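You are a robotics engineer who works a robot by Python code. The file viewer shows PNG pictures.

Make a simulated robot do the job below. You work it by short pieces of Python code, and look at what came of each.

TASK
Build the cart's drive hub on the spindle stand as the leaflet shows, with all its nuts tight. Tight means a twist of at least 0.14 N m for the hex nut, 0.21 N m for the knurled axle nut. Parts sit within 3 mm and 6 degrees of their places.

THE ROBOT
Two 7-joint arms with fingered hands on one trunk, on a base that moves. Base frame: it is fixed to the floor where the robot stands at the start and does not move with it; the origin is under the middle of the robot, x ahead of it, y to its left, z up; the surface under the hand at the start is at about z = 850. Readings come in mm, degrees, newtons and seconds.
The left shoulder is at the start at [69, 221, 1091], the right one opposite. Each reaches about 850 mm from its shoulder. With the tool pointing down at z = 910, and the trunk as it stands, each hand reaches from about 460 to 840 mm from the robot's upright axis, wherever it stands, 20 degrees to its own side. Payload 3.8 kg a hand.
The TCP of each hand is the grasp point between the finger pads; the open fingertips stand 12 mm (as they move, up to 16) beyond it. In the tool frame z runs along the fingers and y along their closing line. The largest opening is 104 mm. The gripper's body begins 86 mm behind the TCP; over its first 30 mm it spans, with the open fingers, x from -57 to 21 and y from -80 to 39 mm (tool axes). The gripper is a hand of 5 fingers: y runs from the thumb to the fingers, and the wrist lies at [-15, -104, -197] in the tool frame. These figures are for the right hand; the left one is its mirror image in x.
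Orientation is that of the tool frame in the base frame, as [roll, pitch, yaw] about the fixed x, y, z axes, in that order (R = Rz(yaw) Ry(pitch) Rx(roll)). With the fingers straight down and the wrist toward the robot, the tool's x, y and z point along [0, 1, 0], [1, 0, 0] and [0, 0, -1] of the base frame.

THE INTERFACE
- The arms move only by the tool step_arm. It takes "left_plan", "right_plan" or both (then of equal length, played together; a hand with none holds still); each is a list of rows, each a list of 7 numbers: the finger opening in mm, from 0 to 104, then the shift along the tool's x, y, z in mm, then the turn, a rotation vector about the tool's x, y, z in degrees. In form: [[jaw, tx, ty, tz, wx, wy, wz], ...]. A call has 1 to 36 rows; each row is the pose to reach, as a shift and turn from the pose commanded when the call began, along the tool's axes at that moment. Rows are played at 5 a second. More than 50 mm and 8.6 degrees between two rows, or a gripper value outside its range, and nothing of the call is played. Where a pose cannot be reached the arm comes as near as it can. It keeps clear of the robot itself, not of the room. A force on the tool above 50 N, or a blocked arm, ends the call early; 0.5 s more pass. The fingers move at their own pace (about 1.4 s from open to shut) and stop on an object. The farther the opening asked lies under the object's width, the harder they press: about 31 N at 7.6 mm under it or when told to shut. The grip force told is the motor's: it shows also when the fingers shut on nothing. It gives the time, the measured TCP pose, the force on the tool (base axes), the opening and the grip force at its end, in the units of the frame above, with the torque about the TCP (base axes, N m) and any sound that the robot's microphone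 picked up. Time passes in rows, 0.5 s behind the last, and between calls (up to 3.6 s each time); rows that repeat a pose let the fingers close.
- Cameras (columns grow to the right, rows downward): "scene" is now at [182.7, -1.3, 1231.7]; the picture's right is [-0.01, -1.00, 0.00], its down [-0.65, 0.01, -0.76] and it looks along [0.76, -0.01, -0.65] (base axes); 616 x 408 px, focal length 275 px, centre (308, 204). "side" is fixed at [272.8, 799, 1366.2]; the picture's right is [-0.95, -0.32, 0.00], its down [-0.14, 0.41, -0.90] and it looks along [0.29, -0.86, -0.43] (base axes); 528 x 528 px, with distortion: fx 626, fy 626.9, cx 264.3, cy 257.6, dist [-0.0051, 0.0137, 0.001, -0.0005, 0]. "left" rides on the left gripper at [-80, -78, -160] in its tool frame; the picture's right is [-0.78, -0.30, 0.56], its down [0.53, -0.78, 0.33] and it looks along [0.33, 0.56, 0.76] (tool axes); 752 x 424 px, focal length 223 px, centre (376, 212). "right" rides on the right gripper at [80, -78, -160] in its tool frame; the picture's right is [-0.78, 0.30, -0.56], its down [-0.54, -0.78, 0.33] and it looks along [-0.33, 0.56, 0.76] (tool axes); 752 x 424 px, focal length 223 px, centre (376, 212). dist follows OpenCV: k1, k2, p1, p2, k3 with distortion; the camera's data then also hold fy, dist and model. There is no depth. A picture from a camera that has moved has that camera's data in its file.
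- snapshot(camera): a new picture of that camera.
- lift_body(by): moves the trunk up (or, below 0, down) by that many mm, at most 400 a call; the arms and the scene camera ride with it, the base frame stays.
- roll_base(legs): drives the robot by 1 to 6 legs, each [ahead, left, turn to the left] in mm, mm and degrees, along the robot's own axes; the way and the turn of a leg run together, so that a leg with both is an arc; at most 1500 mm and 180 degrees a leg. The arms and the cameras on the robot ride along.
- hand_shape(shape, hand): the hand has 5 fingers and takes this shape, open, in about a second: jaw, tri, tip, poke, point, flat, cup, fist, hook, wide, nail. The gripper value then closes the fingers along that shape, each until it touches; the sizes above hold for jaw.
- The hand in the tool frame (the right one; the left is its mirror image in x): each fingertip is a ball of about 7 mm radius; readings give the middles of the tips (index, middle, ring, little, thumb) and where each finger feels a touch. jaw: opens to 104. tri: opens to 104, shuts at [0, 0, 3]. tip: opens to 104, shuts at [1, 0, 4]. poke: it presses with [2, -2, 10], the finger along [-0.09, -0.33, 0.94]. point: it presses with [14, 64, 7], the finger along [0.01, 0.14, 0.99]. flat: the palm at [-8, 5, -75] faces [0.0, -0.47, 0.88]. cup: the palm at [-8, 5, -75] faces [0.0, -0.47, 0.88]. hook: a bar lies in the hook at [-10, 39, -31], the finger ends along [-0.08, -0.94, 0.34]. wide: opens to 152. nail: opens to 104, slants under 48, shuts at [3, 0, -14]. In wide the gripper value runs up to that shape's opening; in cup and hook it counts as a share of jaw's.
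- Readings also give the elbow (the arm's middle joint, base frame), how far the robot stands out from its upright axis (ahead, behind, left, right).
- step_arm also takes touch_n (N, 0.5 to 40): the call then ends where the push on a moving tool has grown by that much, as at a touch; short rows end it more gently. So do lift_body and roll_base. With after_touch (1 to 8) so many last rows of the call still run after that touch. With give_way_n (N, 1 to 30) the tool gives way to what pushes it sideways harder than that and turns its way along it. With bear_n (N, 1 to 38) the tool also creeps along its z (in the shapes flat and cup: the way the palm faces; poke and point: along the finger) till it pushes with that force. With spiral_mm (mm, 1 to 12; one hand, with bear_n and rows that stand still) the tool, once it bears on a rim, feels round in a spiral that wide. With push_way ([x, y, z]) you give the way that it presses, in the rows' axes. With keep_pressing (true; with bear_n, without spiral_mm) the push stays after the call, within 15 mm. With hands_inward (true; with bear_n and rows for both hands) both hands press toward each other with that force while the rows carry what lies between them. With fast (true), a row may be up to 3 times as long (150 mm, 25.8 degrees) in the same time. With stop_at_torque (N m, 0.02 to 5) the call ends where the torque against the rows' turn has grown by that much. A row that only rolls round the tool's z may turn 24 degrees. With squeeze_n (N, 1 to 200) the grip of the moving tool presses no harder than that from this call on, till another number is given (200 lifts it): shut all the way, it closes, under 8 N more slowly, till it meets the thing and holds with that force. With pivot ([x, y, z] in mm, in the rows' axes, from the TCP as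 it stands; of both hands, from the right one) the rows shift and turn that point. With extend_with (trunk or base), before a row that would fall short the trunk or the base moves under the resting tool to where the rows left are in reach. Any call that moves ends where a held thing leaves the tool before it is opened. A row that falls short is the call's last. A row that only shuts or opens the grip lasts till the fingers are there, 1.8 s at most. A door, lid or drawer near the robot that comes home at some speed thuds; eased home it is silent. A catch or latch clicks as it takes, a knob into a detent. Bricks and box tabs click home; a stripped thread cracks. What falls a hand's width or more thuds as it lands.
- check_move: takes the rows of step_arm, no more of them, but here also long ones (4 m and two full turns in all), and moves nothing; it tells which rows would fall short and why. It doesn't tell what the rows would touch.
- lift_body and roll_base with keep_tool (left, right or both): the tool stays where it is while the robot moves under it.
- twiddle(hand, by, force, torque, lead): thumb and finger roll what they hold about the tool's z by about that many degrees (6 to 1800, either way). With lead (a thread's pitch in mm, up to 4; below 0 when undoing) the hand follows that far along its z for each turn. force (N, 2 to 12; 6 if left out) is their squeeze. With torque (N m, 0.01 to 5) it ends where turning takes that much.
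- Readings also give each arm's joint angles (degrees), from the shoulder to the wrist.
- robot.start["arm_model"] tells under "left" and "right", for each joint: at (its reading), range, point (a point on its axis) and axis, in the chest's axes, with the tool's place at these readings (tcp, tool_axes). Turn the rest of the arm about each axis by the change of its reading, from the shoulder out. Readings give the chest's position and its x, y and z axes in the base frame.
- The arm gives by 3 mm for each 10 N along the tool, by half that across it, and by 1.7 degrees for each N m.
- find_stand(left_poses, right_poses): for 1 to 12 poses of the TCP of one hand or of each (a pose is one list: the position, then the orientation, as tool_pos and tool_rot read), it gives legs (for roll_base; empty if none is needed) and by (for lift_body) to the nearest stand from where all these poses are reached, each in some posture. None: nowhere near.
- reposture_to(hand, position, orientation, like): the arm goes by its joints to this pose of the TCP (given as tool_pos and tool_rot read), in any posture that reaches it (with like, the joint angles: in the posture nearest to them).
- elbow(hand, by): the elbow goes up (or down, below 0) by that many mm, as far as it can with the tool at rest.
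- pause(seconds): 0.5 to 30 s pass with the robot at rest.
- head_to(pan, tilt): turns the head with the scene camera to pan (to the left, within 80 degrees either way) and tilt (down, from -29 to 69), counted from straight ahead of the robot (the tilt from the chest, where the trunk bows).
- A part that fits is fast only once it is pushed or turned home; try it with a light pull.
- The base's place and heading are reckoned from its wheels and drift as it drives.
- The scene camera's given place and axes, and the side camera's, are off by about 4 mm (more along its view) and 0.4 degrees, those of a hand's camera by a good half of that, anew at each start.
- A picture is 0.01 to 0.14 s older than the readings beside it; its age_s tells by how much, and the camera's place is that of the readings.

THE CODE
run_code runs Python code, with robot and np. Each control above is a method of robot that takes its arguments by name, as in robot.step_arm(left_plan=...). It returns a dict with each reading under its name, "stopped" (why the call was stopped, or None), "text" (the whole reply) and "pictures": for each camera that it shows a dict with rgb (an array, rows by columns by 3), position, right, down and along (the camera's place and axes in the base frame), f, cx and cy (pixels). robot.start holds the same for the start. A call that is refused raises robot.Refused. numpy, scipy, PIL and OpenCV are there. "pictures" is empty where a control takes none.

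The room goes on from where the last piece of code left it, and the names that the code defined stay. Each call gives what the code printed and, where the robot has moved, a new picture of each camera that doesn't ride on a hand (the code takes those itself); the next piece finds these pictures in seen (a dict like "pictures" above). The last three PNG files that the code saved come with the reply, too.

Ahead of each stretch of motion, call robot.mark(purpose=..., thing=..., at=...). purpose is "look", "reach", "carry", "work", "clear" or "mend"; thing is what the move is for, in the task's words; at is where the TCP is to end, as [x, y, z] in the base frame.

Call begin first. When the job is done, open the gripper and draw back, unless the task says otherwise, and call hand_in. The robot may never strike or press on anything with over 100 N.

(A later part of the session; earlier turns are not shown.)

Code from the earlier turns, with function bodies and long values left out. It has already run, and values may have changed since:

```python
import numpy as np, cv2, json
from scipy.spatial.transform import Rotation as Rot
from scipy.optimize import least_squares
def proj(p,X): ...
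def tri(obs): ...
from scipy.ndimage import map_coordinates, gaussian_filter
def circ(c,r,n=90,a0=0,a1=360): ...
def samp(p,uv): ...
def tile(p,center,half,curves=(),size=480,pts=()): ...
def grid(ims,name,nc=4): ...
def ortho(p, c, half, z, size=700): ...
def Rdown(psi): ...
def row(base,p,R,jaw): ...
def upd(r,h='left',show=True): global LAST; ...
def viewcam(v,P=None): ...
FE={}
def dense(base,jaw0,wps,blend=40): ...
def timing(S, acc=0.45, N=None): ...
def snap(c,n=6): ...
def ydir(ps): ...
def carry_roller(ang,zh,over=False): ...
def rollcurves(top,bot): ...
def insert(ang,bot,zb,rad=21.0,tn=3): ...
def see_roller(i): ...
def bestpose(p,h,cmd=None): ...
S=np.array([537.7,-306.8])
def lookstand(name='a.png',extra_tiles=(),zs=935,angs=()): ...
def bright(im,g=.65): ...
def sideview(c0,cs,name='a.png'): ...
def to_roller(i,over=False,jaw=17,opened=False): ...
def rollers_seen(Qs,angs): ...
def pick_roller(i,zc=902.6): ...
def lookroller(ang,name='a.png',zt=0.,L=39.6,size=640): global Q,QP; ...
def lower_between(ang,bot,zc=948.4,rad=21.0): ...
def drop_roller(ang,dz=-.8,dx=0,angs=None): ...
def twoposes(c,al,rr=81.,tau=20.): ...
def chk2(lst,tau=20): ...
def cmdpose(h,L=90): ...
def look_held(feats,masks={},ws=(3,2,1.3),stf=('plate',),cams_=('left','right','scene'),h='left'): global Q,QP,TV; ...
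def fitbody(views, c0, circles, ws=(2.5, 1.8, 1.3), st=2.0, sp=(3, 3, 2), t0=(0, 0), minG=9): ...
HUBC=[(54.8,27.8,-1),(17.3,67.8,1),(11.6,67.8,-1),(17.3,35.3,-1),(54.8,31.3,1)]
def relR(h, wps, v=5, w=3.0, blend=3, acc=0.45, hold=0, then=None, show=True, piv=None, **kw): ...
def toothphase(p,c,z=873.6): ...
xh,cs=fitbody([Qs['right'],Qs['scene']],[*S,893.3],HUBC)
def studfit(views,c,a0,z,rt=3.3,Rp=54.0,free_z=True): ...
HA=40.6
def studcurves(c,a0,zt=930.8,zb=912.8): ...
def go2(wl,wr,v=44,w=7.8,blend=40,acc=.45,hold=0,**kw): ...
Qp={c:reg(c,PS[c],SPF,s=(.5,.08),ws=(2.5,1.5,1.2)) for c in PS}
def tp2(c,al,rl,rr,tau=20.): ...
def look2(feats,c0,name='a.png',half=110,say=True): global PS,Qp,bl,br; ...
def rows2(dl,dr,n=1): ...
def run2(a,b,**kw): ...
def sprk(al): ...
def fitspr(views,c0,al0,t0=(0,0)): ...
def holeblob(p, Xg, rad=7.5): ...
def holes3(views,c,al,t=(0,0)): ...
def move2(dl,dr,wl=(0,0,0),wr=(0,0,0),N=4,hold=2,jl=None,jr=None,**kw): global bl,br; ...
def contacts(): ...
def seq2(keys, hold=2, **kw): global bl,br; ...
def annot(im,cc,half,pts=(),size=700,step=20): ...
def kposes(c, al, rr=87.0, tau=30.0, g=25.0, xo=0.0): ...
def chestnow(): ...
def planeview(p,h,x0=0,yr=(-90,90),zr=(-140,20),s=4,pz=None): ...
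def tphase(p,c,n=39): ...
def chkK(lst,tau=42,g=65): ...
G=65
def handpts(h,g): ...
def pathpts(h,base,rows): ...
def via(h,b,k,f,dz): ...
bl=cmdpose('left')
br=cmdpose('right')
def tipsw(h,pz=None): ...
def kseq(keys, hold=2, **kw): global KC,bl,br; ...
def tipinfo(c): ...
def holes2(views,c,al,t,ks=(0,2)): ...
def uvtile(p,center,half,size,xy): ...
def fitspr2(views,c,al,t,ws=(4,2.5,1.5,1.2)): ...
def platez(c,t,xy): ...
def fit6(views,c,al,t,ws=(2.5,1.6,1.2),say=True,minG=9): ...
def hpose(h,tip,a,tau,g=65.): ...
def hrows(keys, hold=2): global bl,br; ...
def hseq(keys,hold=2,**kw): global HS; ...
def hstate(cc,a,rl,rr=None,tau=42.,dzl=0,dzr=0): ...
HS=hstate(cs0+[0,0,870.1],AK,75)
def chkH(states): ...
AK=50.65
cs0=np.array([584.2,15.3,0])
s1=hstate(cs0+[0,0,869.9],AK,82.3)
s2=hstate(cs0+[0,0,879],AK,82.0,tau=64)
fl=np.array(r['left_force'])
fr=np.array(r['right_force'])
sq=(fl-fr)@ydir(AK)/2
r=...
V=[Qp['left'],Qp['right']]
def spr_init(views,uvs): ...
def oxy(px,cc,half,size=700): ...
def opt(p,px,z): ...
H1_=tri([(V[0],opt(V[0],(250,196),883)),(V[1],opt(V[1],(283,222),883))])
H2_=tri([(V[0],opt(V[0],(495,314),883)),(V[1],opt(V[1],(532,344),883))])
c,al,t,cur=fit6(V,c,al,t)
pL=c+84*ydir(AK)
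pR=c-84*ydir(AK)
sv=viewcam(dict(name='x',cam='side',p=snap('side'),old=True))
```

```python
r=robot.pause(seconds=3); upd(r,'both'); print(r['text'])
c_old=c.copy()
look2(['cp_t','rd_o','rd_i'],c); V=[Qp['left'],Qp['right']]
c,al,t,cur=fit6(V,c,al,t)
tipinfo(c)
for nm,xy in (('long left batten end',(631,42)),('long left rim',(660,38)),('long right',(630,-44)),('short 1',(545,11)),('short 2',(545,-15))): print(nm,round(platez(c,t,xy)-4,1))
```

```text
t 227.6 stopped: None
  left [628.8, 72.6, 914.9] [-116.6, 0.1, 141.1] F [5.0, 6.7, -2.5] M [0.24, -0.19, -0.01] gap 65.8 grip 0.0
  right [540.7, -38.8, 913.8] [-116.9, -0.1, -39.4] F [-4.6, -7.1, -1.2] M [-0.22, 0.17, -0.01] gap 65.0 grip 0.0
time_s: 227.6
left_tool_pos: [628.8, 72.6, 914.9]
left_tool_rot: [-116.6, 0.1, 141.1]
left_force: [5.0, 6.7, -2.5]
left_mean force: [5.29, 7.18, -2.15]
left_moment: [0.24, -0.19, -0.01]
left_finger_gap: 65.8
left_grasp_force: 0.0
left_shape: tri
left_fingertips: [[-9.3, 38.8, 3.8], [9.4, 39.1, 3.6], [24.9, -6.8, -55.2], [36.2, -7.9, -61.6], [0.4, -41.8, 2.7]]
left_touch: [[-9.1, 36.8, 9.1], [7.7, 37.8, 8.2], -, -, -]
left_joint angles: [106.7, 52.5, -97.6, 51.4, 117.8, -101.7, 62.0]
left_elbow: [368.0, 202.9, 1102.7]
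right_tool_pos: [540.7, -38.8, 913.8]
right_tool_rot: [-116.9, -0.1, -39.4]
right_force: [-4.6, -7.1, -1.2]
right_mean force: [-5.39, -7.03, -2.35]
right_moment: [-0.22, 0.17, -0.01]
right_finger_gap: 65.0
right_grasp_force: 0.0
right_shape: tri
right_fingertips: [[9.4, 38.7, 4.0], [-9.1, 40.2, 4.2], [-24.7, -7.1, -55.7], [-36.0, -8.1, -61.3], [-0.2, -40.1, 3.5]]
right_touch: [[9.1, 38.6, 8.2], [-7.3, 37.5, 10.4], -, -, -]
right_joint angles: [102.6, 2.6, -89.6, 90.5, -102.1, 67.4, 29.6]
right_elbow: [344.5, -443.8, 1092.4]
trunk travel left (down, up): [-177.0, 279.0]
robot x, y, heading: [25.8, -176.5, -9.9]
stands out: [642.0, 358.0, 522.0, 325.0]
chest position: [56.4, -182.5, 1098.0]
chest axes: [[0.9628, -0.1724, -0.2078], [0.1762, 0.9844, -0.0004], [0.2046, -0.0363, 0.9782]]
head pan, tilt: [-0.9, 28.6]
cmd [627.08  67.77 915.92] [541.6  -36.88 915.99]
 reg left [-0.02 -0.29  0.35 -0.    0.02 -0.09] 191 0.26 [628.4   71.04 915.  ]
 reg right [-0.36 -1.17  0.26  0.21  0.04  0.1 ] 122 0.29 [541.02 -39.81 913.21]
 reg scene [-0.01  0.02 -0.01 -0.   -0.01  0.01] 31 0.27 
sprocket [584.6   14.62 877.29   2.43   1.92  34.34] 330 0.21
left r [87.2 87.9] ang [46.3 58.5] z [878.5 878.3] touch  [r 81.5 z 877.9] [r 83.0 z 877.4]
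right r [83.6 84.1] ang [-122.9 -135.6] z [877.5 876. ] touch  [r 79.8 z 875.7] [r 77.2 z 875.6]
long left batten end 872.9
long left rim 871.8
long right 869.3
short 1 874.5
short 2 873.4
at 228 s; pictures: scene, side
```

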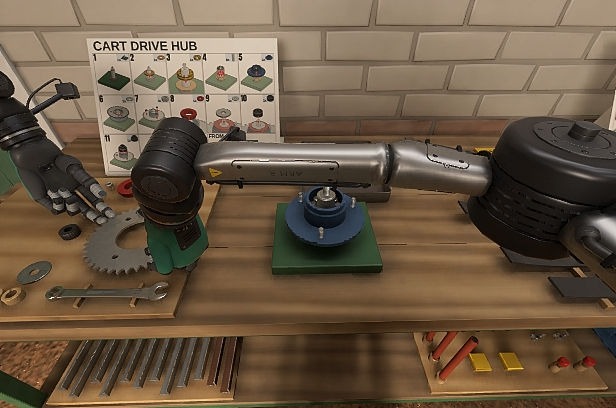

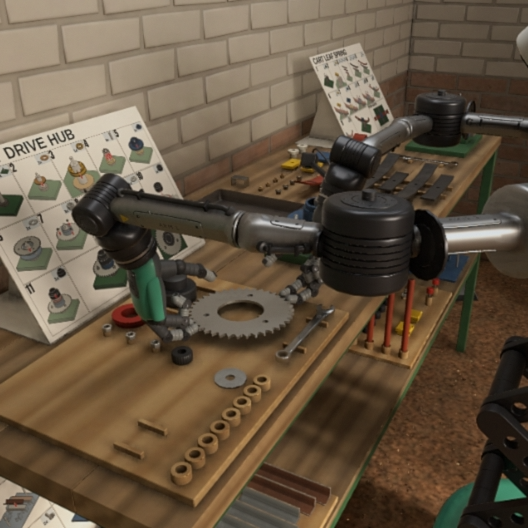

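```python
cs0=np.array([584.4,15.0,0])
sA=hstate(cs0+[0,0,873.5],AK,82.3,tau=62); sB=hstate(cs0+[0,0,869.8],AK,85.3,tau=55); sC=hstate(cs0+[0,0,869.8],AK,79.0,tau=55)
robot.mark(purpose='mend',thing='sprocket',at=[float(v) for v in hpose('left',sC[0,:3],AK,55)[0]])
r=hseq([(3,*sA),(5,*sB),(5,*sC)],hold=3)
look2(['cp_t','rd_o','rd_i'],c); V=[Qp['left'],Qp['right']]
c,al,t,cur=fit6(V,[584.4,15,873.2],al,(0,0),ws=(3,2,1.5)); c,al,t,cur=fit6(V,c,al,t)
tipinfo(c)
for h in('left','right'):
    T=tipsw(h,Qp[h]['tool'])[:2]; print(h,np.round(T,1),'plate top there',[round(float(platez(c,t,q)),1) for q in T])
grid([tile(Qp[k],c,115,curves=cur,size=600) for k in('left','right')],'a.png',2)
```

```text
t 231.3 stopped: None
  left [625.1, 64.8, 906.6] [-126.2, 0.0, 140.7] F [5.6, 9.1, 3.7] M [0.36, -0.24, -0.06] gap 66.3 grip 0.0
  right [542.8, -35.4, 905.2] [-126.0, 0.1, -39.4] F [-6.2, -8.7, 6.3] M [-0.45, 0.33, 0.03] gap 66.3 grip 0.0
   left [-8.3, 40.0, 4.2] [0.4, -41.8, 2.7] [[-7.5, 36.8, 8.2], [9.1, 36.8, 7.0], None, None, None]
   right [9.0, 41.0, 3.4] [-0.2, -40.1, 3.5] [[9.5, 38.3, 7.8], [-8.1, 36.7, 7.8], None, None, None]
[5.74, 8.57, 3.66] [-5.89, -8.41, 7.08]
cmd [622.25  60.77 904.1 ] [546.53 -30.96 904.44]
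 reg left [-0.36 -0.41  0.34 -0.02 -0.01 -0.14] 200 0.29 [624.69  64.14 905.33]
 reg right [-0.77 -0.6  -0.07  0.19  0.01  0.07] 146 0.23 [544.67 -35.47 904.98]
 reg scene [ 0.01 -0.05  0.02  0.01  0.01  0.01] 17 0.39 
sprocket [584.48  13.6  872.92  -0.04   0.16  34.07] 331 0.21
sprocket [584.49  13.6  872.9   -0.07   0.11  34.06] 323 0.2
left r [85.9 86.2] ang [45.8 57.6] z [871.8 872.9] touch  [r 80.7 z 872.1] [r 82.1 z 872.8]
right r [86.  85.1] ang [-124.2 -136.3] z [870.  870.7] touch  [r 81.0 z 869.6] [r 80.1 z 870.9]
left [[643.5  74.7 870.8]
 [630.4  85.5 870.8]] plate top there [872.7, 872.7]
right [[538.5 -57.1 869.3]
 [524.9 -45.3 870.1]] plate top there [873.1, 873.1]
at 231 s; pictures: scene, side, a.png
```

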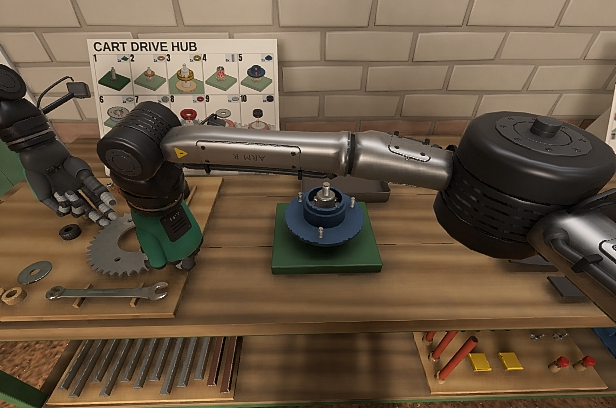

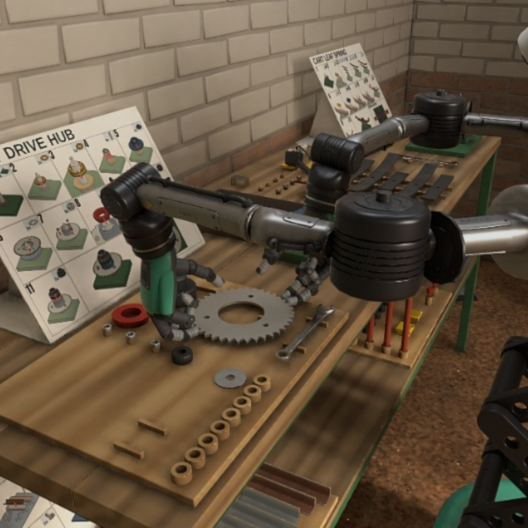

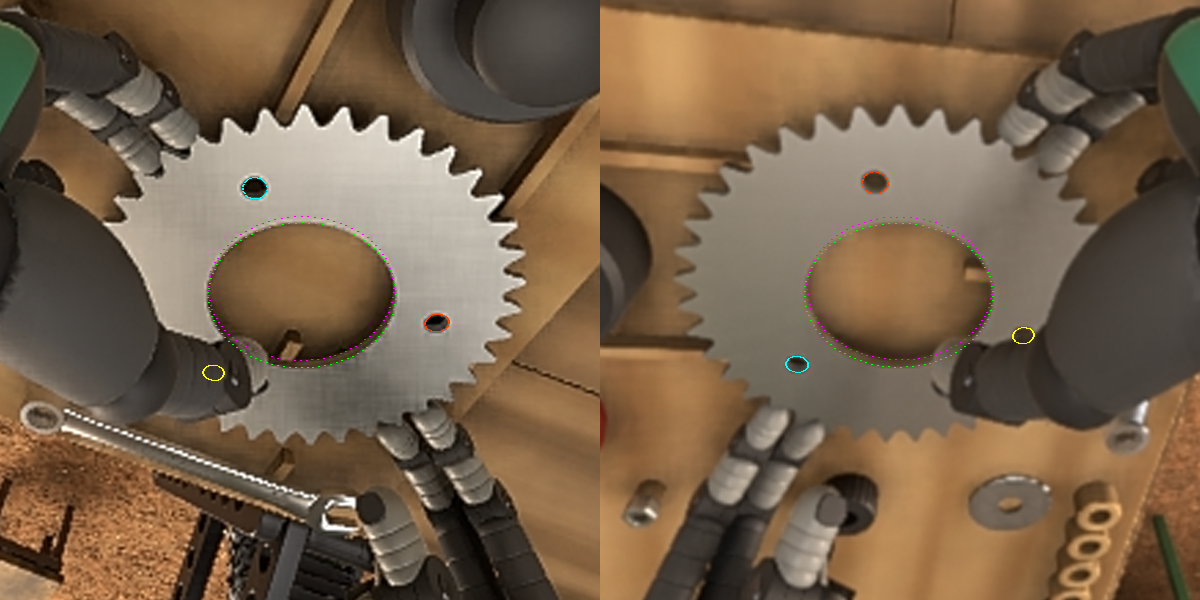

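```python
sD=hstate(cs0+[0,0,869.8],AK,77.3,tau=55,dzl=-2.2); sE=hstate(cs0+[0,0,890],AK,79.6,tau=66)
robot.mark(purpose='carry',thing='sprocket',at=[float(v) for v in hpose('left',sE[0,:3],AK,66)[0]])
r=hseq([(4,*sD),(10,*sE)],hold=3)
look2(['cp_t','rd_o','rd_i'],c); V=[Qp['left'],Qp['right']]
def findspr(V,c,al,zs=np.arange(-8,9,2.)):
    # coarse search on the darkness of the two free bolt holes and the rim of the middle hole
    best=[]
    a=np.linspace(0,2*np.pi,48,endpoint=False); e=np.stack([np.cos(a),np.sin(a),0*a],1)
    for dz in zs:
        for dx in (-4,-2,0,2,4):
            for dy in (-4,-2,0,2,4):
                cc=np.array(c)+[dx,dy,dz]; s=0
                for p in V:
                    for k in range(3):
                        h_=cc+54.1*ydir(al+120*k); s+=samp(p,proj(p,h_+7*e))[...,2].mean()-samp(p,proj(p,h_+2.5*e))[...,2].mean()
                    s+=samp(p,proj(p,cc+39*e))[...,2].mean()-samp(p,proj(p,cc+34*e))[...,2].mean()
                best.append((s,*cc))
    b=max(best); print('coarse',np.round(b,1)); return np.array(b[1:])
c=findspr(V,[584.4,14,890],al)
c,al,t,cur=fit6(V,c,al,(0,0),ws=(3,2,1.5)); c,al,t,cur=fit6(V,c,al,t)
tipinfo(c)
for h in('left','right'):
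    T=tipsw(h,Qp[h]['tool'])[:2]; print(h,np.round(T,1),'plate top there',[round(float(platez(c,t,q)),1) for q in T])
grid([tile(Qp[k],c,115,curves=cur,size=600) for k in('left','right')],'a.png',2)
```

```text
t 234.8 stopped: None
  left [629.8, 71.8, 927.1] [-115.0, 0.0, 141.0] F [7.7, 8.7, -1.1] M [0.36, -0.27, -0.01] gap 66.6 grip 0.0
  right [540.2, -40.1, 924.9] [-115.4, 0.1, -39.5] F [-7.2, -10.0, -2.1] M [-0.33, 0.27, -0.04] gap 64.9 grip 0.1
   left [-9.3, 39.7, 3.6] [0.4, -41.8, 2.7] [[-9.5, 36.9, 9.0], [9.0, 37.9, 7.9], None, None, None]
   right [8.7, 38.8, 3.3] [0.1, -40.9, 2.7] [[9.1, 37.4, 7.8], [-8.0, 37.1, 9.1], None, None, None]
[7.71, 10.04, -2.01] [-7.53, -10.47, -2.33]
cmd [626.63  66.69 927.55] [542.32 -36.58 927.41]
 reg left [-0.77 -0.76  0.08  0.04 -0.04 -0.12] 183 0.23 [630.    71.15 926.15]
 reg right [-0.39 -1.62  0.25  0.26  0.02  0.14] 100 0.38 [540.87 -41.   923.83]
 reg scene [ 0.02 -0.09 -0.01  0.02  0.    0.01] 38 0.35 
coarse [481.3 584.4  14.  890. ]
sprocket [585.16  14.06 889.34   0.71  -0.14  34.53] 350 0.2
sprocket [585.17  14.06 889.33   0.7   -0.17  34.52] 355 0.2
left r [86.8 86.8] ang [45.9 57.8] z [889.6 889.2] touch  [r 80.8 z 889.9] [r 82.5 z 889.4]
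right r [84.5 84.4] ang [-123.8 -136.2] z [888.4 887.6] touch  [r 79.9 z 887.8] [r 78.5 z 887.5]
left [[645.   75.5 889.1]
 [631.9  86.4 888.2]] plate top there [890.3, 890.4]
right [[539.6 -56.6 886.9]
 [525.6 -45.3 887. ]] plate top there [888.3, 888.4]
at 235 s; pictures: scene, side, a.png
```

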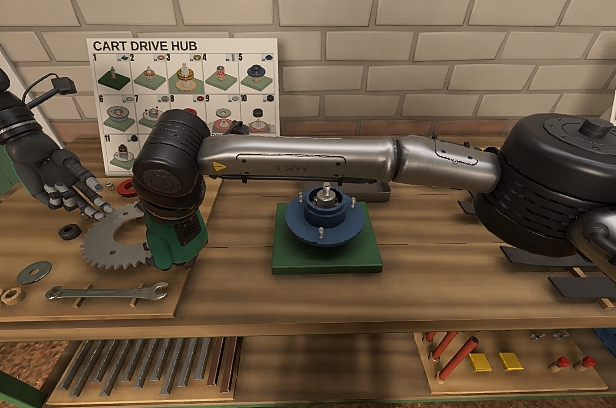

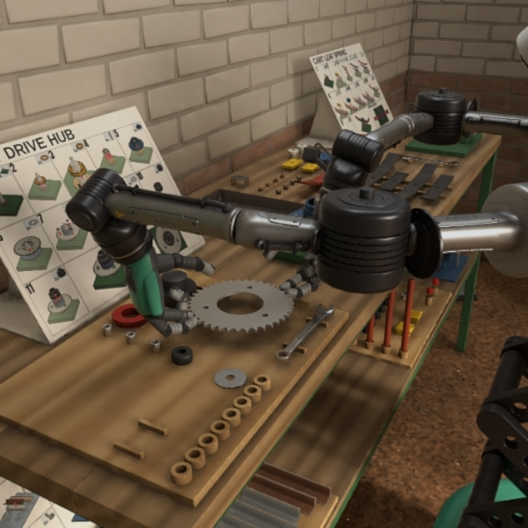

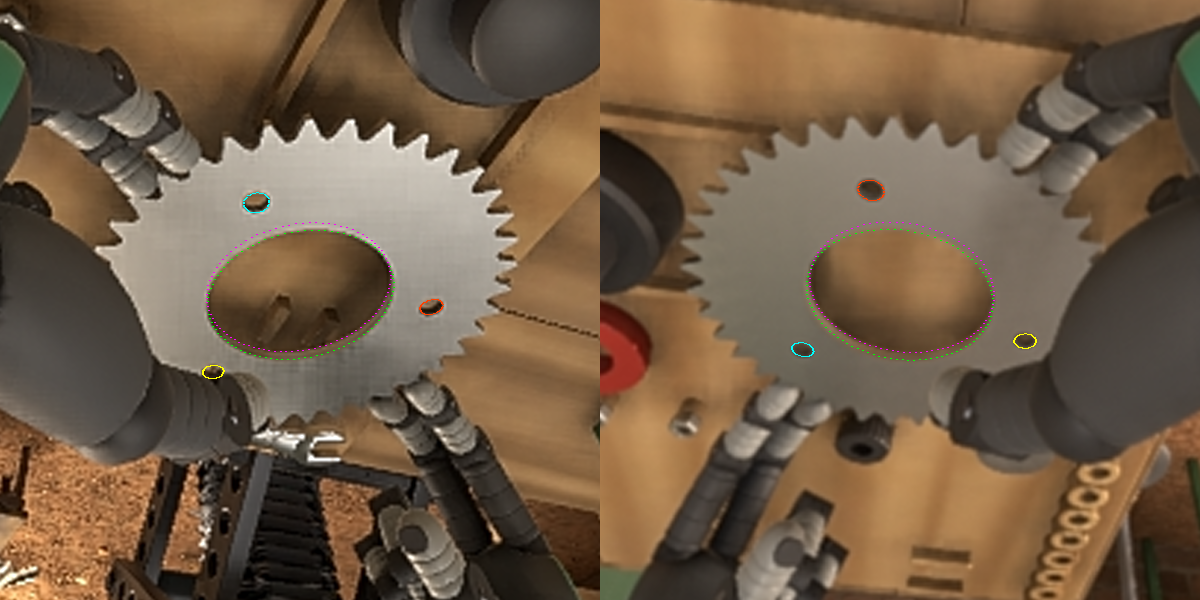

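```python
def carry2(wps,v=18,blend=40,acc=.3,hold=1,tau=66.,**kw):
    # wps: (centre, angle, radius); rigid two-hand carry on a blended path
    global bl,br,HS,CS
    bl=cmdpose('left'); br=cmdpose('right')
    pos,rot,rad=dense((np.array(CS[0],float),Rdown(CS[1])),CS[2],[(np.array(w[0],float),Rdown(w[1]),w[2]) for w in wps],blend)
    ang=np.interp(np.linspace(0,len(wps),len(pos)),np.arange(len(wps)+1),[CS[1]]+[w[1] for w in wps])
    s=np.r_[0,np.cumsum(np.maximum(np.linalg.norm(np.diff(pos,axis=0),axis=1),abs(np.diff(ang))*1.5)/v+1e-7)]
    idx=np.interp(timing(s[-1],acc),s,np.arange(len(s))); A=[];B=[]; I=np.arange(len(s))
    for i in idx:
        st_=hstate([np.interp(i,I,pos[:,k]) for k in range(3)],np.interp(i,I,ang),np.interp(i,I,rad),tau=tau)
        A.append(row(bl,*hpose('left',st_[0,:3],st_[0,3],tau),G)); B.append(row(br,*hpose('right',st_[1,:3],st_[1,3],tau),G))
    A+=[A[-1]]*hold; B+=[B[-1]]*hold; t_=robot.check_move(left_plan=A,right_plan=B)['text']
    if not t_.startswith('every row'): raise RuntimeError(t_)
    print(len(A),'rows'); r=run2(A,B,**kw); HS=st_; CS=wps[-1]; print(r.get('left_mean force'),r.get('right_mean force')); return r
def seespr(c0,al0,feats,t0=(0,0),coarse=True,more=()):
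    global c,al,t,V,cur
    look2(feats,c0); V=[Qp['left'],Qp['right']]
    c=findspr(V,c0,al0,np.arange(-6,7,2.)) if coarse else c0
    c,al,t,cur=fit6(V,c,al0,t0,ws=(3,2,1.5),say=False); c,al,t,cur=fit6(V,c,al,t); tipinfo(c)
    for h in('left','right'):
        T=tipsw(h,Qp[h]['tool'])[:2]; print(h,'tips under the top',[round(float(platez(c,t,q)-q[2]),1) for q in T])
    grid([tile(Qp[k],c,115,curves=cur+list(more),size=700) for k in('left','right')],'a.png',2)
CS=(cs0+[0,0,890],AK,79.6)
w1=(np.array([580,-15,945.]),AK+1,78.4)
robot.mark(purpose='carry',thing='sprocket',at=[float(v) for v in hpose('left',hstate(*w1)[0,:3],AK,66)[0]])
r=carry2([(cs0+[0,0,905],AK,78.4),w1],v=14,blend=15,hold=2)
seespr([580.8,-16,944],al+1,['cp_t','rd_o','rd_i'])
```

```text
10 rows
t 236.9 stopped: None
  left [624.1, 42.3, 981.7] [-114.8, 0.0, 141.8] F [8.6, 12.0, -2.2] M [0.4, -0.31, -0.08] gap 65.9 grip 0.0
  right [537.0, -71.2, 979.7] [-115.3, -0.1, -38.3] F [-9.4, -11.3, -2.5] M [-0.39, 0.31, -0.02] gap 65.4 grip 0.0
   left [-9.3, 39.7, 3.6] [0.4, -41.8, 2.7] [[-8.9, 37.1, 7.8], [8.8, 37.9, 8.5], None, None, None]
   right [8.0, 39.4, 3.9] [0.1, -40.9, 2.7] [[7.8, 38.6, 8.0], [-8.5, 38.4, 9.3], None, None, None]
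[7.95, 11.27, -1.86] [-8.44, -11.18, -2.0]
cmd [620.48  36.39 982.6 ] [539.21 -66.39 982.37]
 reg left [-0.27 -1.03 -0.36  0.11 -0.01 -0.08] 176 0.28 [624.46  41.41 980.87]
 reg right [-0.11 -1.46  0.28  0.27  0.05  0.12] 93 0.32 [537.63 -71.58 979.4 ]
 reg scene [ 0.02 -0.02  0.02  0.    0.01  0.  ] 30 0.41 
coarse [442.1 580.8 -16.  944. ]
sprocket [580.16 -15.97 943.44   0.51  -0.16  35.43] 330 0.28
left r [86.7 86. ] ang [46.6 58.3] z [944.2 943.9] touch  [r 81.8 z 944.7] [r 81.8 z 943.7]
right r [83.8 84.2] ang [-122.5 -133.9] z [942.4 942.5] touch  [r 79.8 z 941.4] [r 78.5 z 941.0]
left tips under the top [0.4, 1.3]
right tips under the top [1.1, 1.1]
at 237 s; pictures: scene, side, a.png
```

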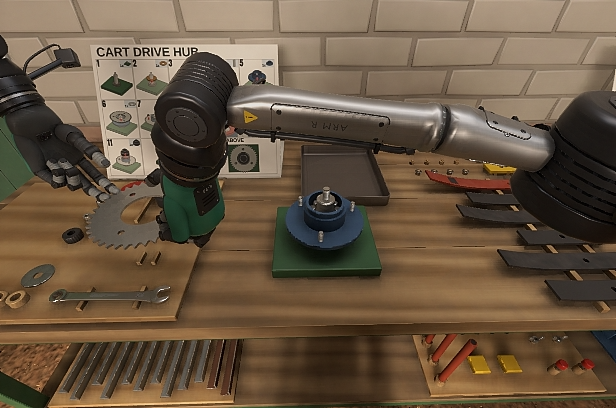

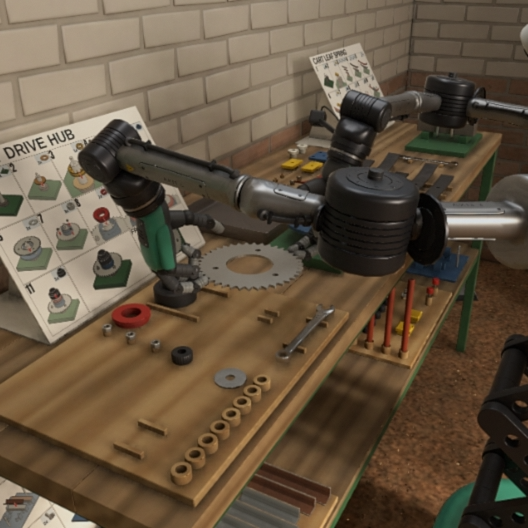

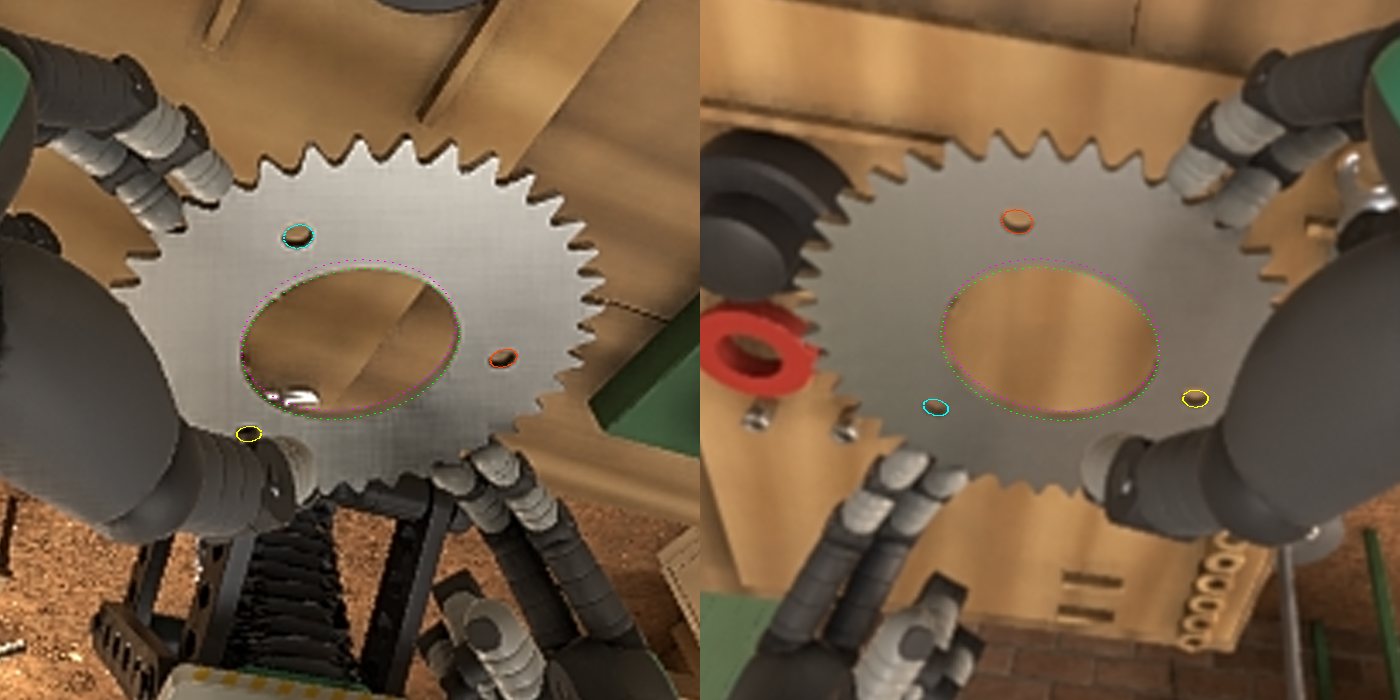

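```python
from scipy.ndimage import gaussian_filter as gf
def patchshift(a,b,uv,hw):
    def g(im):
        x=im.astype(np.float32)[...,2]; return gf(x,.7)-gf(x,3)
    A_,B_=g(a),g(b); yy,xx=np.mgrid[-hw:hw+1,-hw:hw+1].astype(float)
    ref=map_coordinates(A_,[yy+uv[1],xx+uv[0]],order=3)
    def f(x): 
        m=map_coordinates(B_,[yy+uv[1]+x[1],xx+uv[0]+x[0]],order=3); return ((m-m.mean())/m.std()-(ref-ref.mean())/ref.std()).ravel()
    return least_squares(f,[0.,0.],loss='soft_l1',f_scale=.5).x
def slipref():
    R_={}
    for h,a in(('left',CS[1]),('right',CS[1]-180)):
        p=Qp[h]; T=tipsw(h,p['tool'])[:2]; rim=c+79*ydir(a-(18 if h=='left' else -18)); 
        R_[h]=dict(im=p['rgb'].copy(),rim=proj(p,rim),tip=proj(p,T[0]+6*ydir(a)+[0,0,3]),dn=proj(p,rim-[0,0,1])-proj(p,rim),out=proj(p,rim+ydir(a))-proj(p,rim))
    return R_
def slip(R_):
    for h in R_:
        q=R_[h]; s1_=patchshift(q['im'],Qp[h]['rgb'],q['rim'],9); s2_=patchshift(q['im'],Qp[h]['rgb'],q['tip'],7)
        print(h,'rim',np.round(s1_,2),'tip',np.round(s2_,2),'px/mm down',np.round(q['dn'],2),'out',np.round(q['out'],2),'slip mm',round(float((s1_-s2_)@q['dn']/(q['dn']@q['dn'])),2))
SR=slipref()
r=robot.pause(seconds=2); upd(r,'both'); print(r['left_mean force'],r['right_mean force'])
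seespr(c,al,['cp_t','rd_o','rd_i'],t,coarse=False); slip(SR)
```

```text
t 238.9 stopped: None
  left [624.3, 42.4, 981.7] [-114.8, 0.0, 141.8] F [8.6, 11.8, -2.3] M [0.42, -0.33, -0.02] gap 66.1 grip 0.1
  right [536.9, -71.3, 979.7] [-115.4, -0.1, -38.2] F [-8.5, -11.0, -2.7] M [-0.38, 0.34, -0.02] gap 64.3 grip 0.1
[8.9, 11.59, -2.29] [-8.69, -11.65, -2.31]
cmd [620.5   36.38 982.76] [539.21 -66.4  982.37]
 reg left [-0.33 -1.05 -0.38  0.12 -0.02 -0.07] 175 0.27 [624.62  41.56 980.91]
 reg right [-0.16 -1.48  0.24  0.26  0.03  0.13] 90 0.31 [537.69 -71.68 979.44]
 reg scene [ 0.07 -0.04  0.05  0.01  0.03  0.  ] 30 0.4 
sprocket [580.66 -16.05 943.68   0.86   0.72  35.39] 324 0.26
left r [86.6 86. ] ang [46.9 58.6] z [944.2 943.9] touch  [r 81.8 z 944.3] [r 82.0 z 943.9]
right r [83.8 83.4] ang [-122.7 -134.7] z [942.7 941.9] touch  [r 79.4 z 943.5] [r 78.4 z 941.9]
left tips under the top [1.0, 1.4]
right tips under the top [1.6, 1.9]
left rim [ 0.25 -0.66] tip [ 0.09 -0.18] px/mm down [-0.12 -0.58] out [-0.61 -0.65] slip mm 0.73
right rim [-0.66  0.1 ] tip [-0.3   0.35] px/mm down [ 0.1 -0.6] out [ 0.64 -0.68] slip mm 0.32
at 239 s; pictures: scene, side, a.png
```

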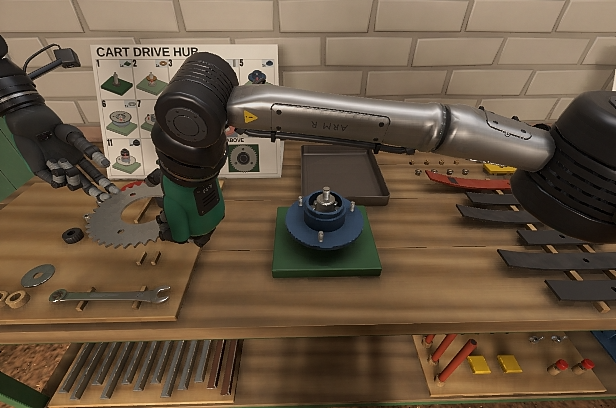

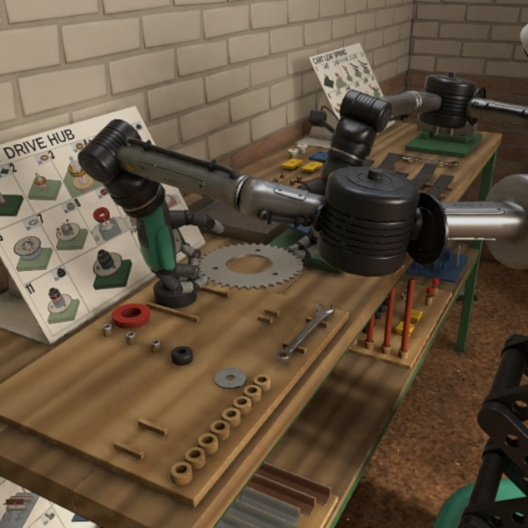

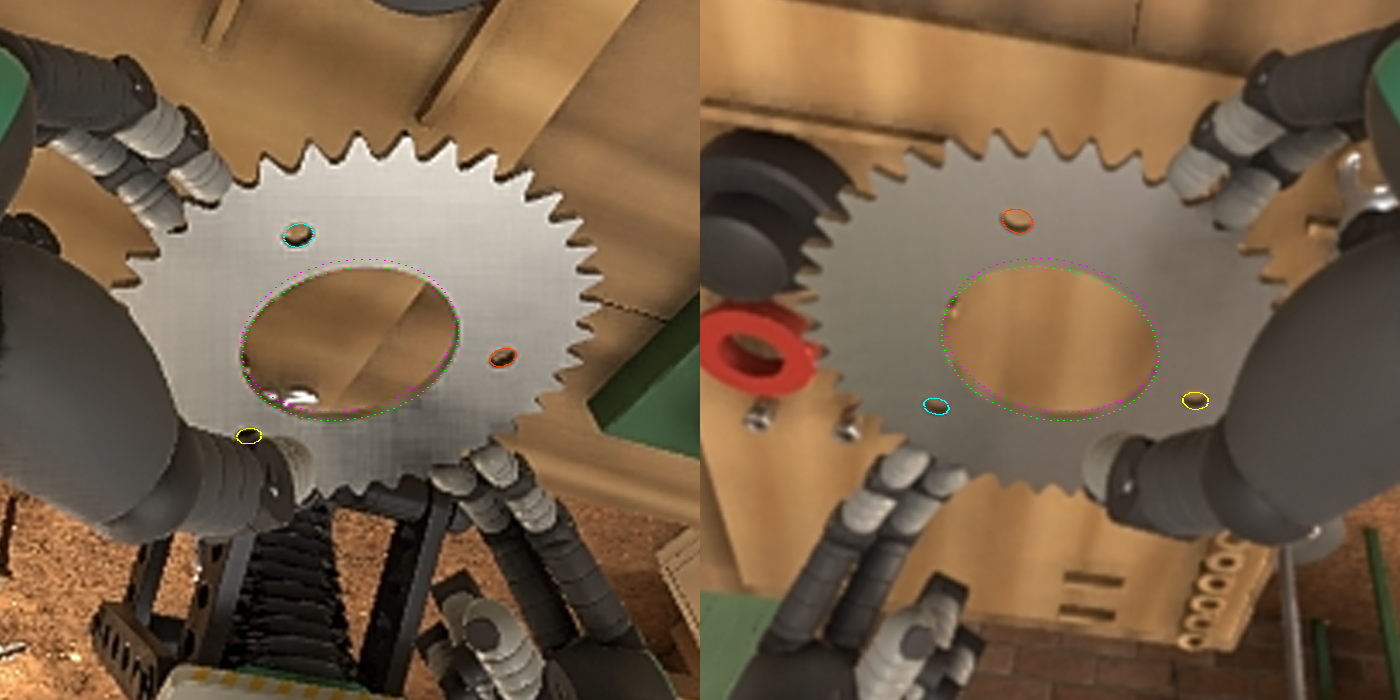

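```python
SR=slipref()
w2=(np.array([538.3,-305,962.]),56.85,77.2)
robot.mark(purpose='carry',thing='sprocket',at=[float(v) for v in hpose('left',hstate(*w2)[0,:3],w2[1],66)[0]])
r=carry2([(np.array([562,-140,1003.]),54,77.2),(np.array([538.3,-305,1003.]),56.85,77.2),w2],v=22,blend=22,acc=.25,hold=2)
seespr([538.7,-306,960],40.6,['plate'],t,more=studcurves(xh[:3],HA)); slip(SR)
```

```text
22 rows
t 243.9 stopped: None
  left [579.0, -245.5, 998.5] [-115.1, -0.3, 147.0] F [7.7, 11.9, -1.4] M [0.42, -0.27, -0.07] gap 64.9 grip 0.0
  right [500.0, -364.9, 996.9] [-115.4, 0.3, -33.4] F [-6.9, -11.9, -2.9] M [-0.45, 0.26, 0.0] gap 67.3 grip 0.1
   left [-9.3, 39.7, 3.6] [0.4, -41.8, 2.7] [[-9.9, 37.5, 8.2], [7.3, 36.9, 7.8], None, None, None]
   right [9.1, 39.7, 4.2] [0.1, -40.9, 2.7] [[9.7, 39.4, 9.1], [-7.5, 39.1, 10.3], None, None, None]
[7.74, 12.36, -1.97] [-7.86, -12.47, -2.8]
cmd [ 573.58 -251.14  999.49] [ 502.99 -358.9   999.27]
 reg left [-0.15 -0.49 -0.15  0.07 -0.02 -0.  ] 45 0.52 [ 578.21 -246.29  998.21]
 reg right [ 0.14 -0.78 -0.24  0.1   0.01  0.02] 36 0.47 [ 501.02 -364.37  997.13]
 reg scene [-0.   -0.14  0.16  0.04  0.    0.02] 58 0.27 
coarse [ 465.7  538.7 -308.   958. ]
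sprocket [ 539.8  -305.88  961.5     4.44    2.87   40.5 ] 332 0.35
left r [86. 86.] ang [50.9 63.3] z [961. 962.] touch  [r 81.1 z 961.0] [r 80.9 z 961.8]
right r [84.8 85.2] ang [-117.9 -130.2] z [959.2 958.3] touch  [r 80.3 z 957.4] [r 79.1 z 957.2]
left tips under the top [2.6, 3.9]
right tips under the top [-1.5, 1.3]
left rim [-0.23 -0.66] tip [-0.21 -0.39] px/mm down [-0.12 -0.58] out [-0.61 -0.66] slip mm 0.44
right rim [ 0.62 -3.69] tip [-0.79 -0.61] px/mm down [ 0.1 -0.6] out [ 0.64 -0.68] slip mm 5.4
at 244 s; pictures: scene, side, a.png
```

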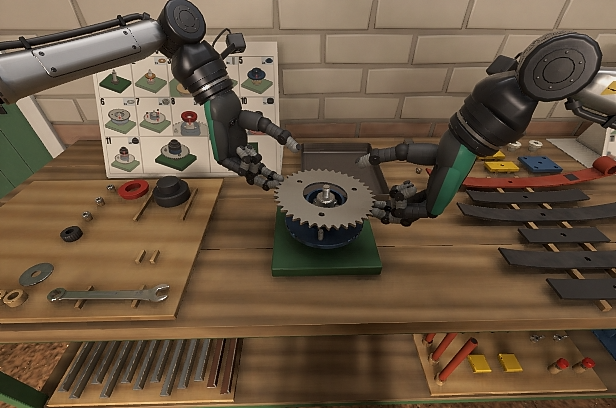

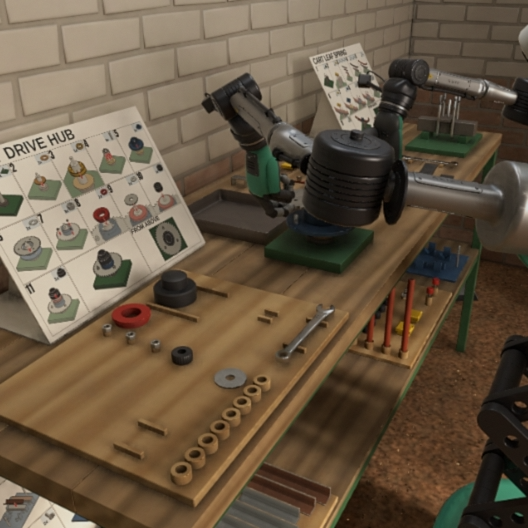

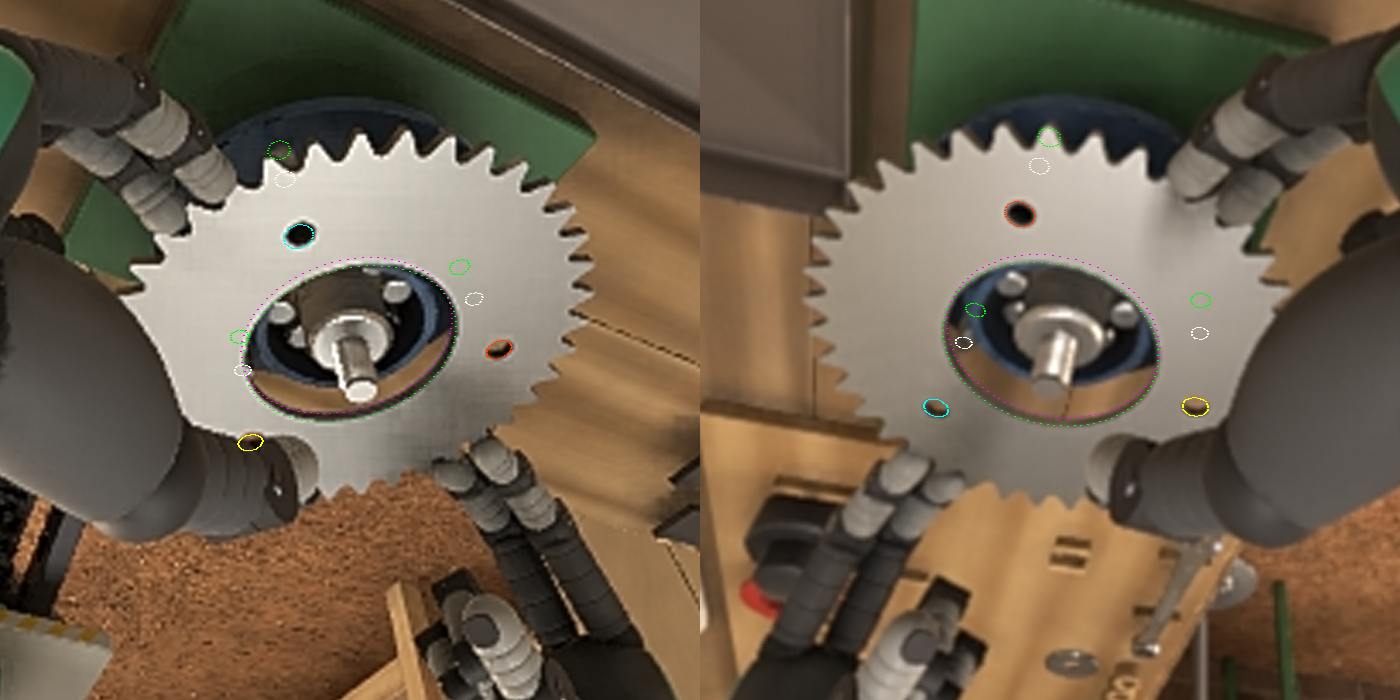

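```python
print(HUBC, xh, S, [k for k in FE])
def hubcurves(xh): return [circ(np.r_[xh[:2],xh[2]+d[0]],d[1],90) for d in HUBC]
spc_=[circ(np.r_[S[:2],977.],5.2,30),circ(np.r_[S[:2],956.],14.8,50)]
V3=[Qp['left'],Qp['right'],Qp['scene']]
c3,al3,t3,cur3=fit6(V3,c,al,t,ws=(2,1.5,1.2))
for k in ('left','right','scene'): fit6([Qp[k]],c3,al3,t3,ws=(2,1.5,1.2))
grid([tile(Qp[k],np.r_[S[:2],950],75,curves=[np.concatenate(cur3),np.concatenate(spc_),np.concatenate(hubcurves(xh))]+studcurves(xh[:3],HA),size=700) for k in('left','right','scene')],'a.png',2)
```

```text
[(54.8, 27.8, -1), (17.3, 67.8, 1), (11.6, 67.8, -1), (17.3, 35.3, -1), (54.8, 31.3, 1)] [ 538.74 -305.86  895.48   -0.02   -0.2 ] [ 537.7 -306.8] ['br_o', 'br_i', 'wa_o', 'wa_i', 'sp_i', 'rd_o', 'rd_i', 'hb_i', 'cp_t', 'co', 'fl', 'cg_o', 'sh', 'hA', 'hB', 'hC', 'plate', 'board', 'r1', 'r2', 'r3', 'r4', 'r5', 'r6', 'r7', 'r8', 'kn_i', 'kn_o', 'cg_t', 'cg_h', 'h_o', 'h_i', 'bw_o', 'g_t', 'g_h']
sprocket [ 539.8  -305.91  961.47    4.52    3.     40.45] 463 0.31
sprocket [ 540.18 -306.58  960.94    4.07    3.04   40.33] 167 0.19
sprocket [ 539.49 -305.09  961.      4.92    2.73   40.58] 172 0.19
sprocket [ 540.75 -306.28  960.53    4.56    3.09   40.41] 138 0.19
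at 244 s; pictures: a.png
```

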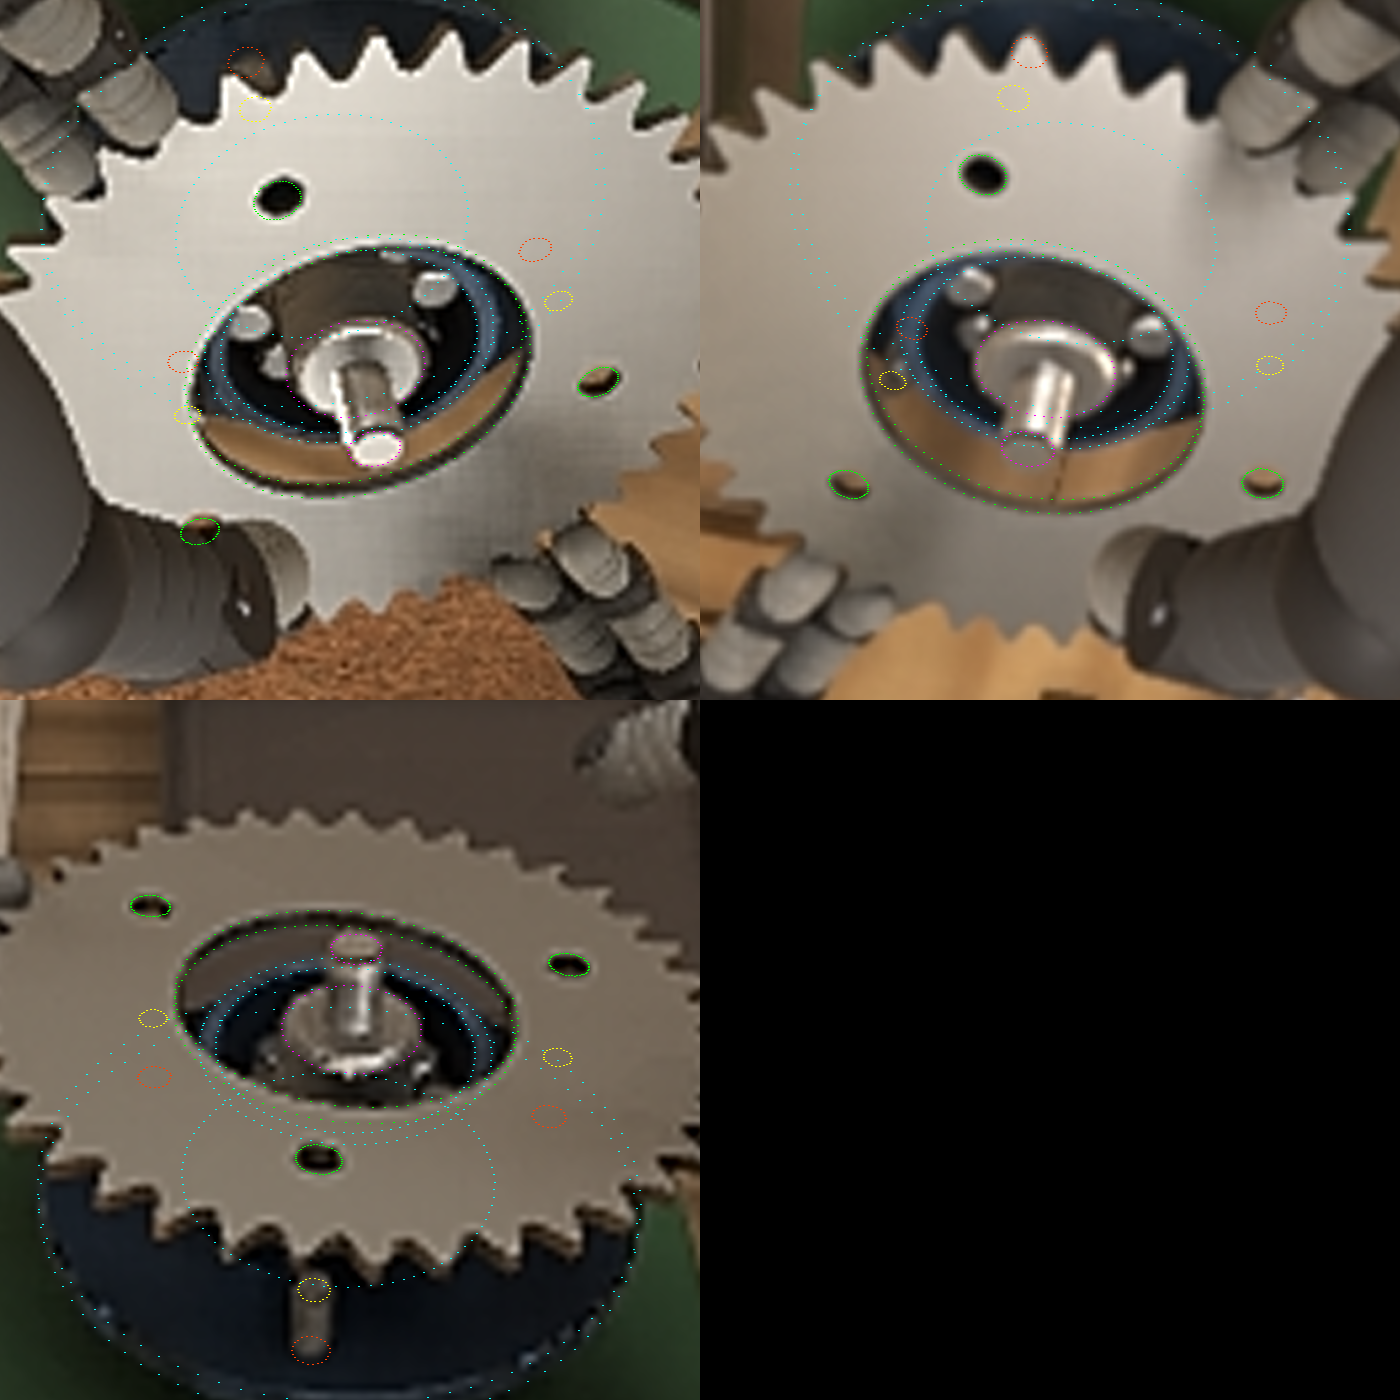

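```python
def rigid2(c0,steps,hold=1,dr=0,**kw):
    # steps: (rows, shift, rotation vector) cumulative, about the point c0
    global bl,br
    bl=cmdpose('left'); br=cmdpose('right'); A=[];B=[]; prev=np.zeros((2,3)); c0=np.array(c0,float)
    for k in steps:
        N=k[0]; cur_=np.array(k[1:3],float); fs=(1-np.cos(np.pi*np.arange(1,N+1)/N))/2 if len(k)<4 else np.arange(1,N+1)/N
        for f in fs:
            x=prev+(cur_-prev)*f; Rm=Rot.from_rotvec(np.radians(x[1])).as_matrix()
            A.append(row(bl,c0+x[0]+Rm@(bl[0]-c0),Rm@bl[1],G)); B.append(row(br,c0+x[0]+Rm@(br[0]-c0),Rm@br[1],G))
        prev=cur_
    A+=[A[-1]]*hold; B+=[B[-1]]*hold; t_=robot.check_move(left_plan=A,right_plan=B)['text']
    if not t_.startswith('every row'): raise RuntimeError(t_)
    r=run2(A,B,**kw); print(r.get('left_mean force'),r.get('right_mean force')); return r
def seespr3(c0,al0,t0=(0,0),half=75):
    global c,al,t,V3,cur
    look2(['plate'],c0,say=False); V3=[Qp['left'],Qp['right'],Qp['scene']]
    c=findspr(V3,c0,al0,np.arange(-6,7,2.))
    c,al,t,cur=fit6(V3,c,al0,t0,ws=(3,2,1.5),say=False); c,al,t,cur=fit6(V3,c,al,t); tipinfo(c)
    grid([tile(Qp[k],np.r_[S[:2],c[2]],half,curves=[np.concatenate(cur),np.concatenate(spc_),np.concatenate(hubcurves(xh))]+studcurves(xh[:3],HA),size=700) for k in('left','right','scene')],'a.png',2)
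c=np.array([540.0,-306.0,961.0]); dsh=np.array([538.6,-306.0,948.5])-c
robot.mark(purpose='carry',thing='sprocket',at=[float(v) for v in bl[0]+dsh])
r=rigid2(c-[0,0,2],[(6,dsh,(-4.7,-3.2,.15))],hold=1,touch_n=3)
seespr3([538.6,-306,948.5],40.6)
```

```text
t 245.9 stopped: None
  left [575.1, -241.9, 981.7] [-113.1, 5.0, 147.4] F [7.6, 12.9, -3.2] M [0.46, -0.28, 0.02] gap 65.9 grip 0.1
  right [497.2, -363.6, 986.4] [-117.2, -4.9, -32.8] F [-8.6, -13.0, -2.2] M [-0.42, 0.32, 0.0] gap 65.2 grip 0.1
   left [-9.3, 39.7, 3.6] [0.4, -41.8, 2.7] [[-8.8, 37.7, 9.0], [7.5, 38.1, 8.8], None, None, None]
   right [8.6, 39.1, 4.2] [-0.1, -39.4, 3.5] [[8.8, 36.5, 7.7], [-7.3, 38.0, 10.0], None, None, None]
None None
cmd [ 569.78 -247.81  984.02] [ 499.55 -355.62  988.79]
coarse [ 997.6  538.6 -306.   948.5]
sprocket [ 538.08 -305.66  948.19   -1.19    1.92   41.29] 433 0.29
left r [86.4 85.6] ang [51.2 62.8] z [944.7 943.1] touch  [r 80.7 z 944.4] [r 80.8 z 942.7]
right r [85.4 86.4] ang [-116.9 -128.7] z [950.6 948.2] touch  [r 81.2 z 951.3] [r 79.6 z 947.5]
at 246 s; pictures: scene, side, a.png
```

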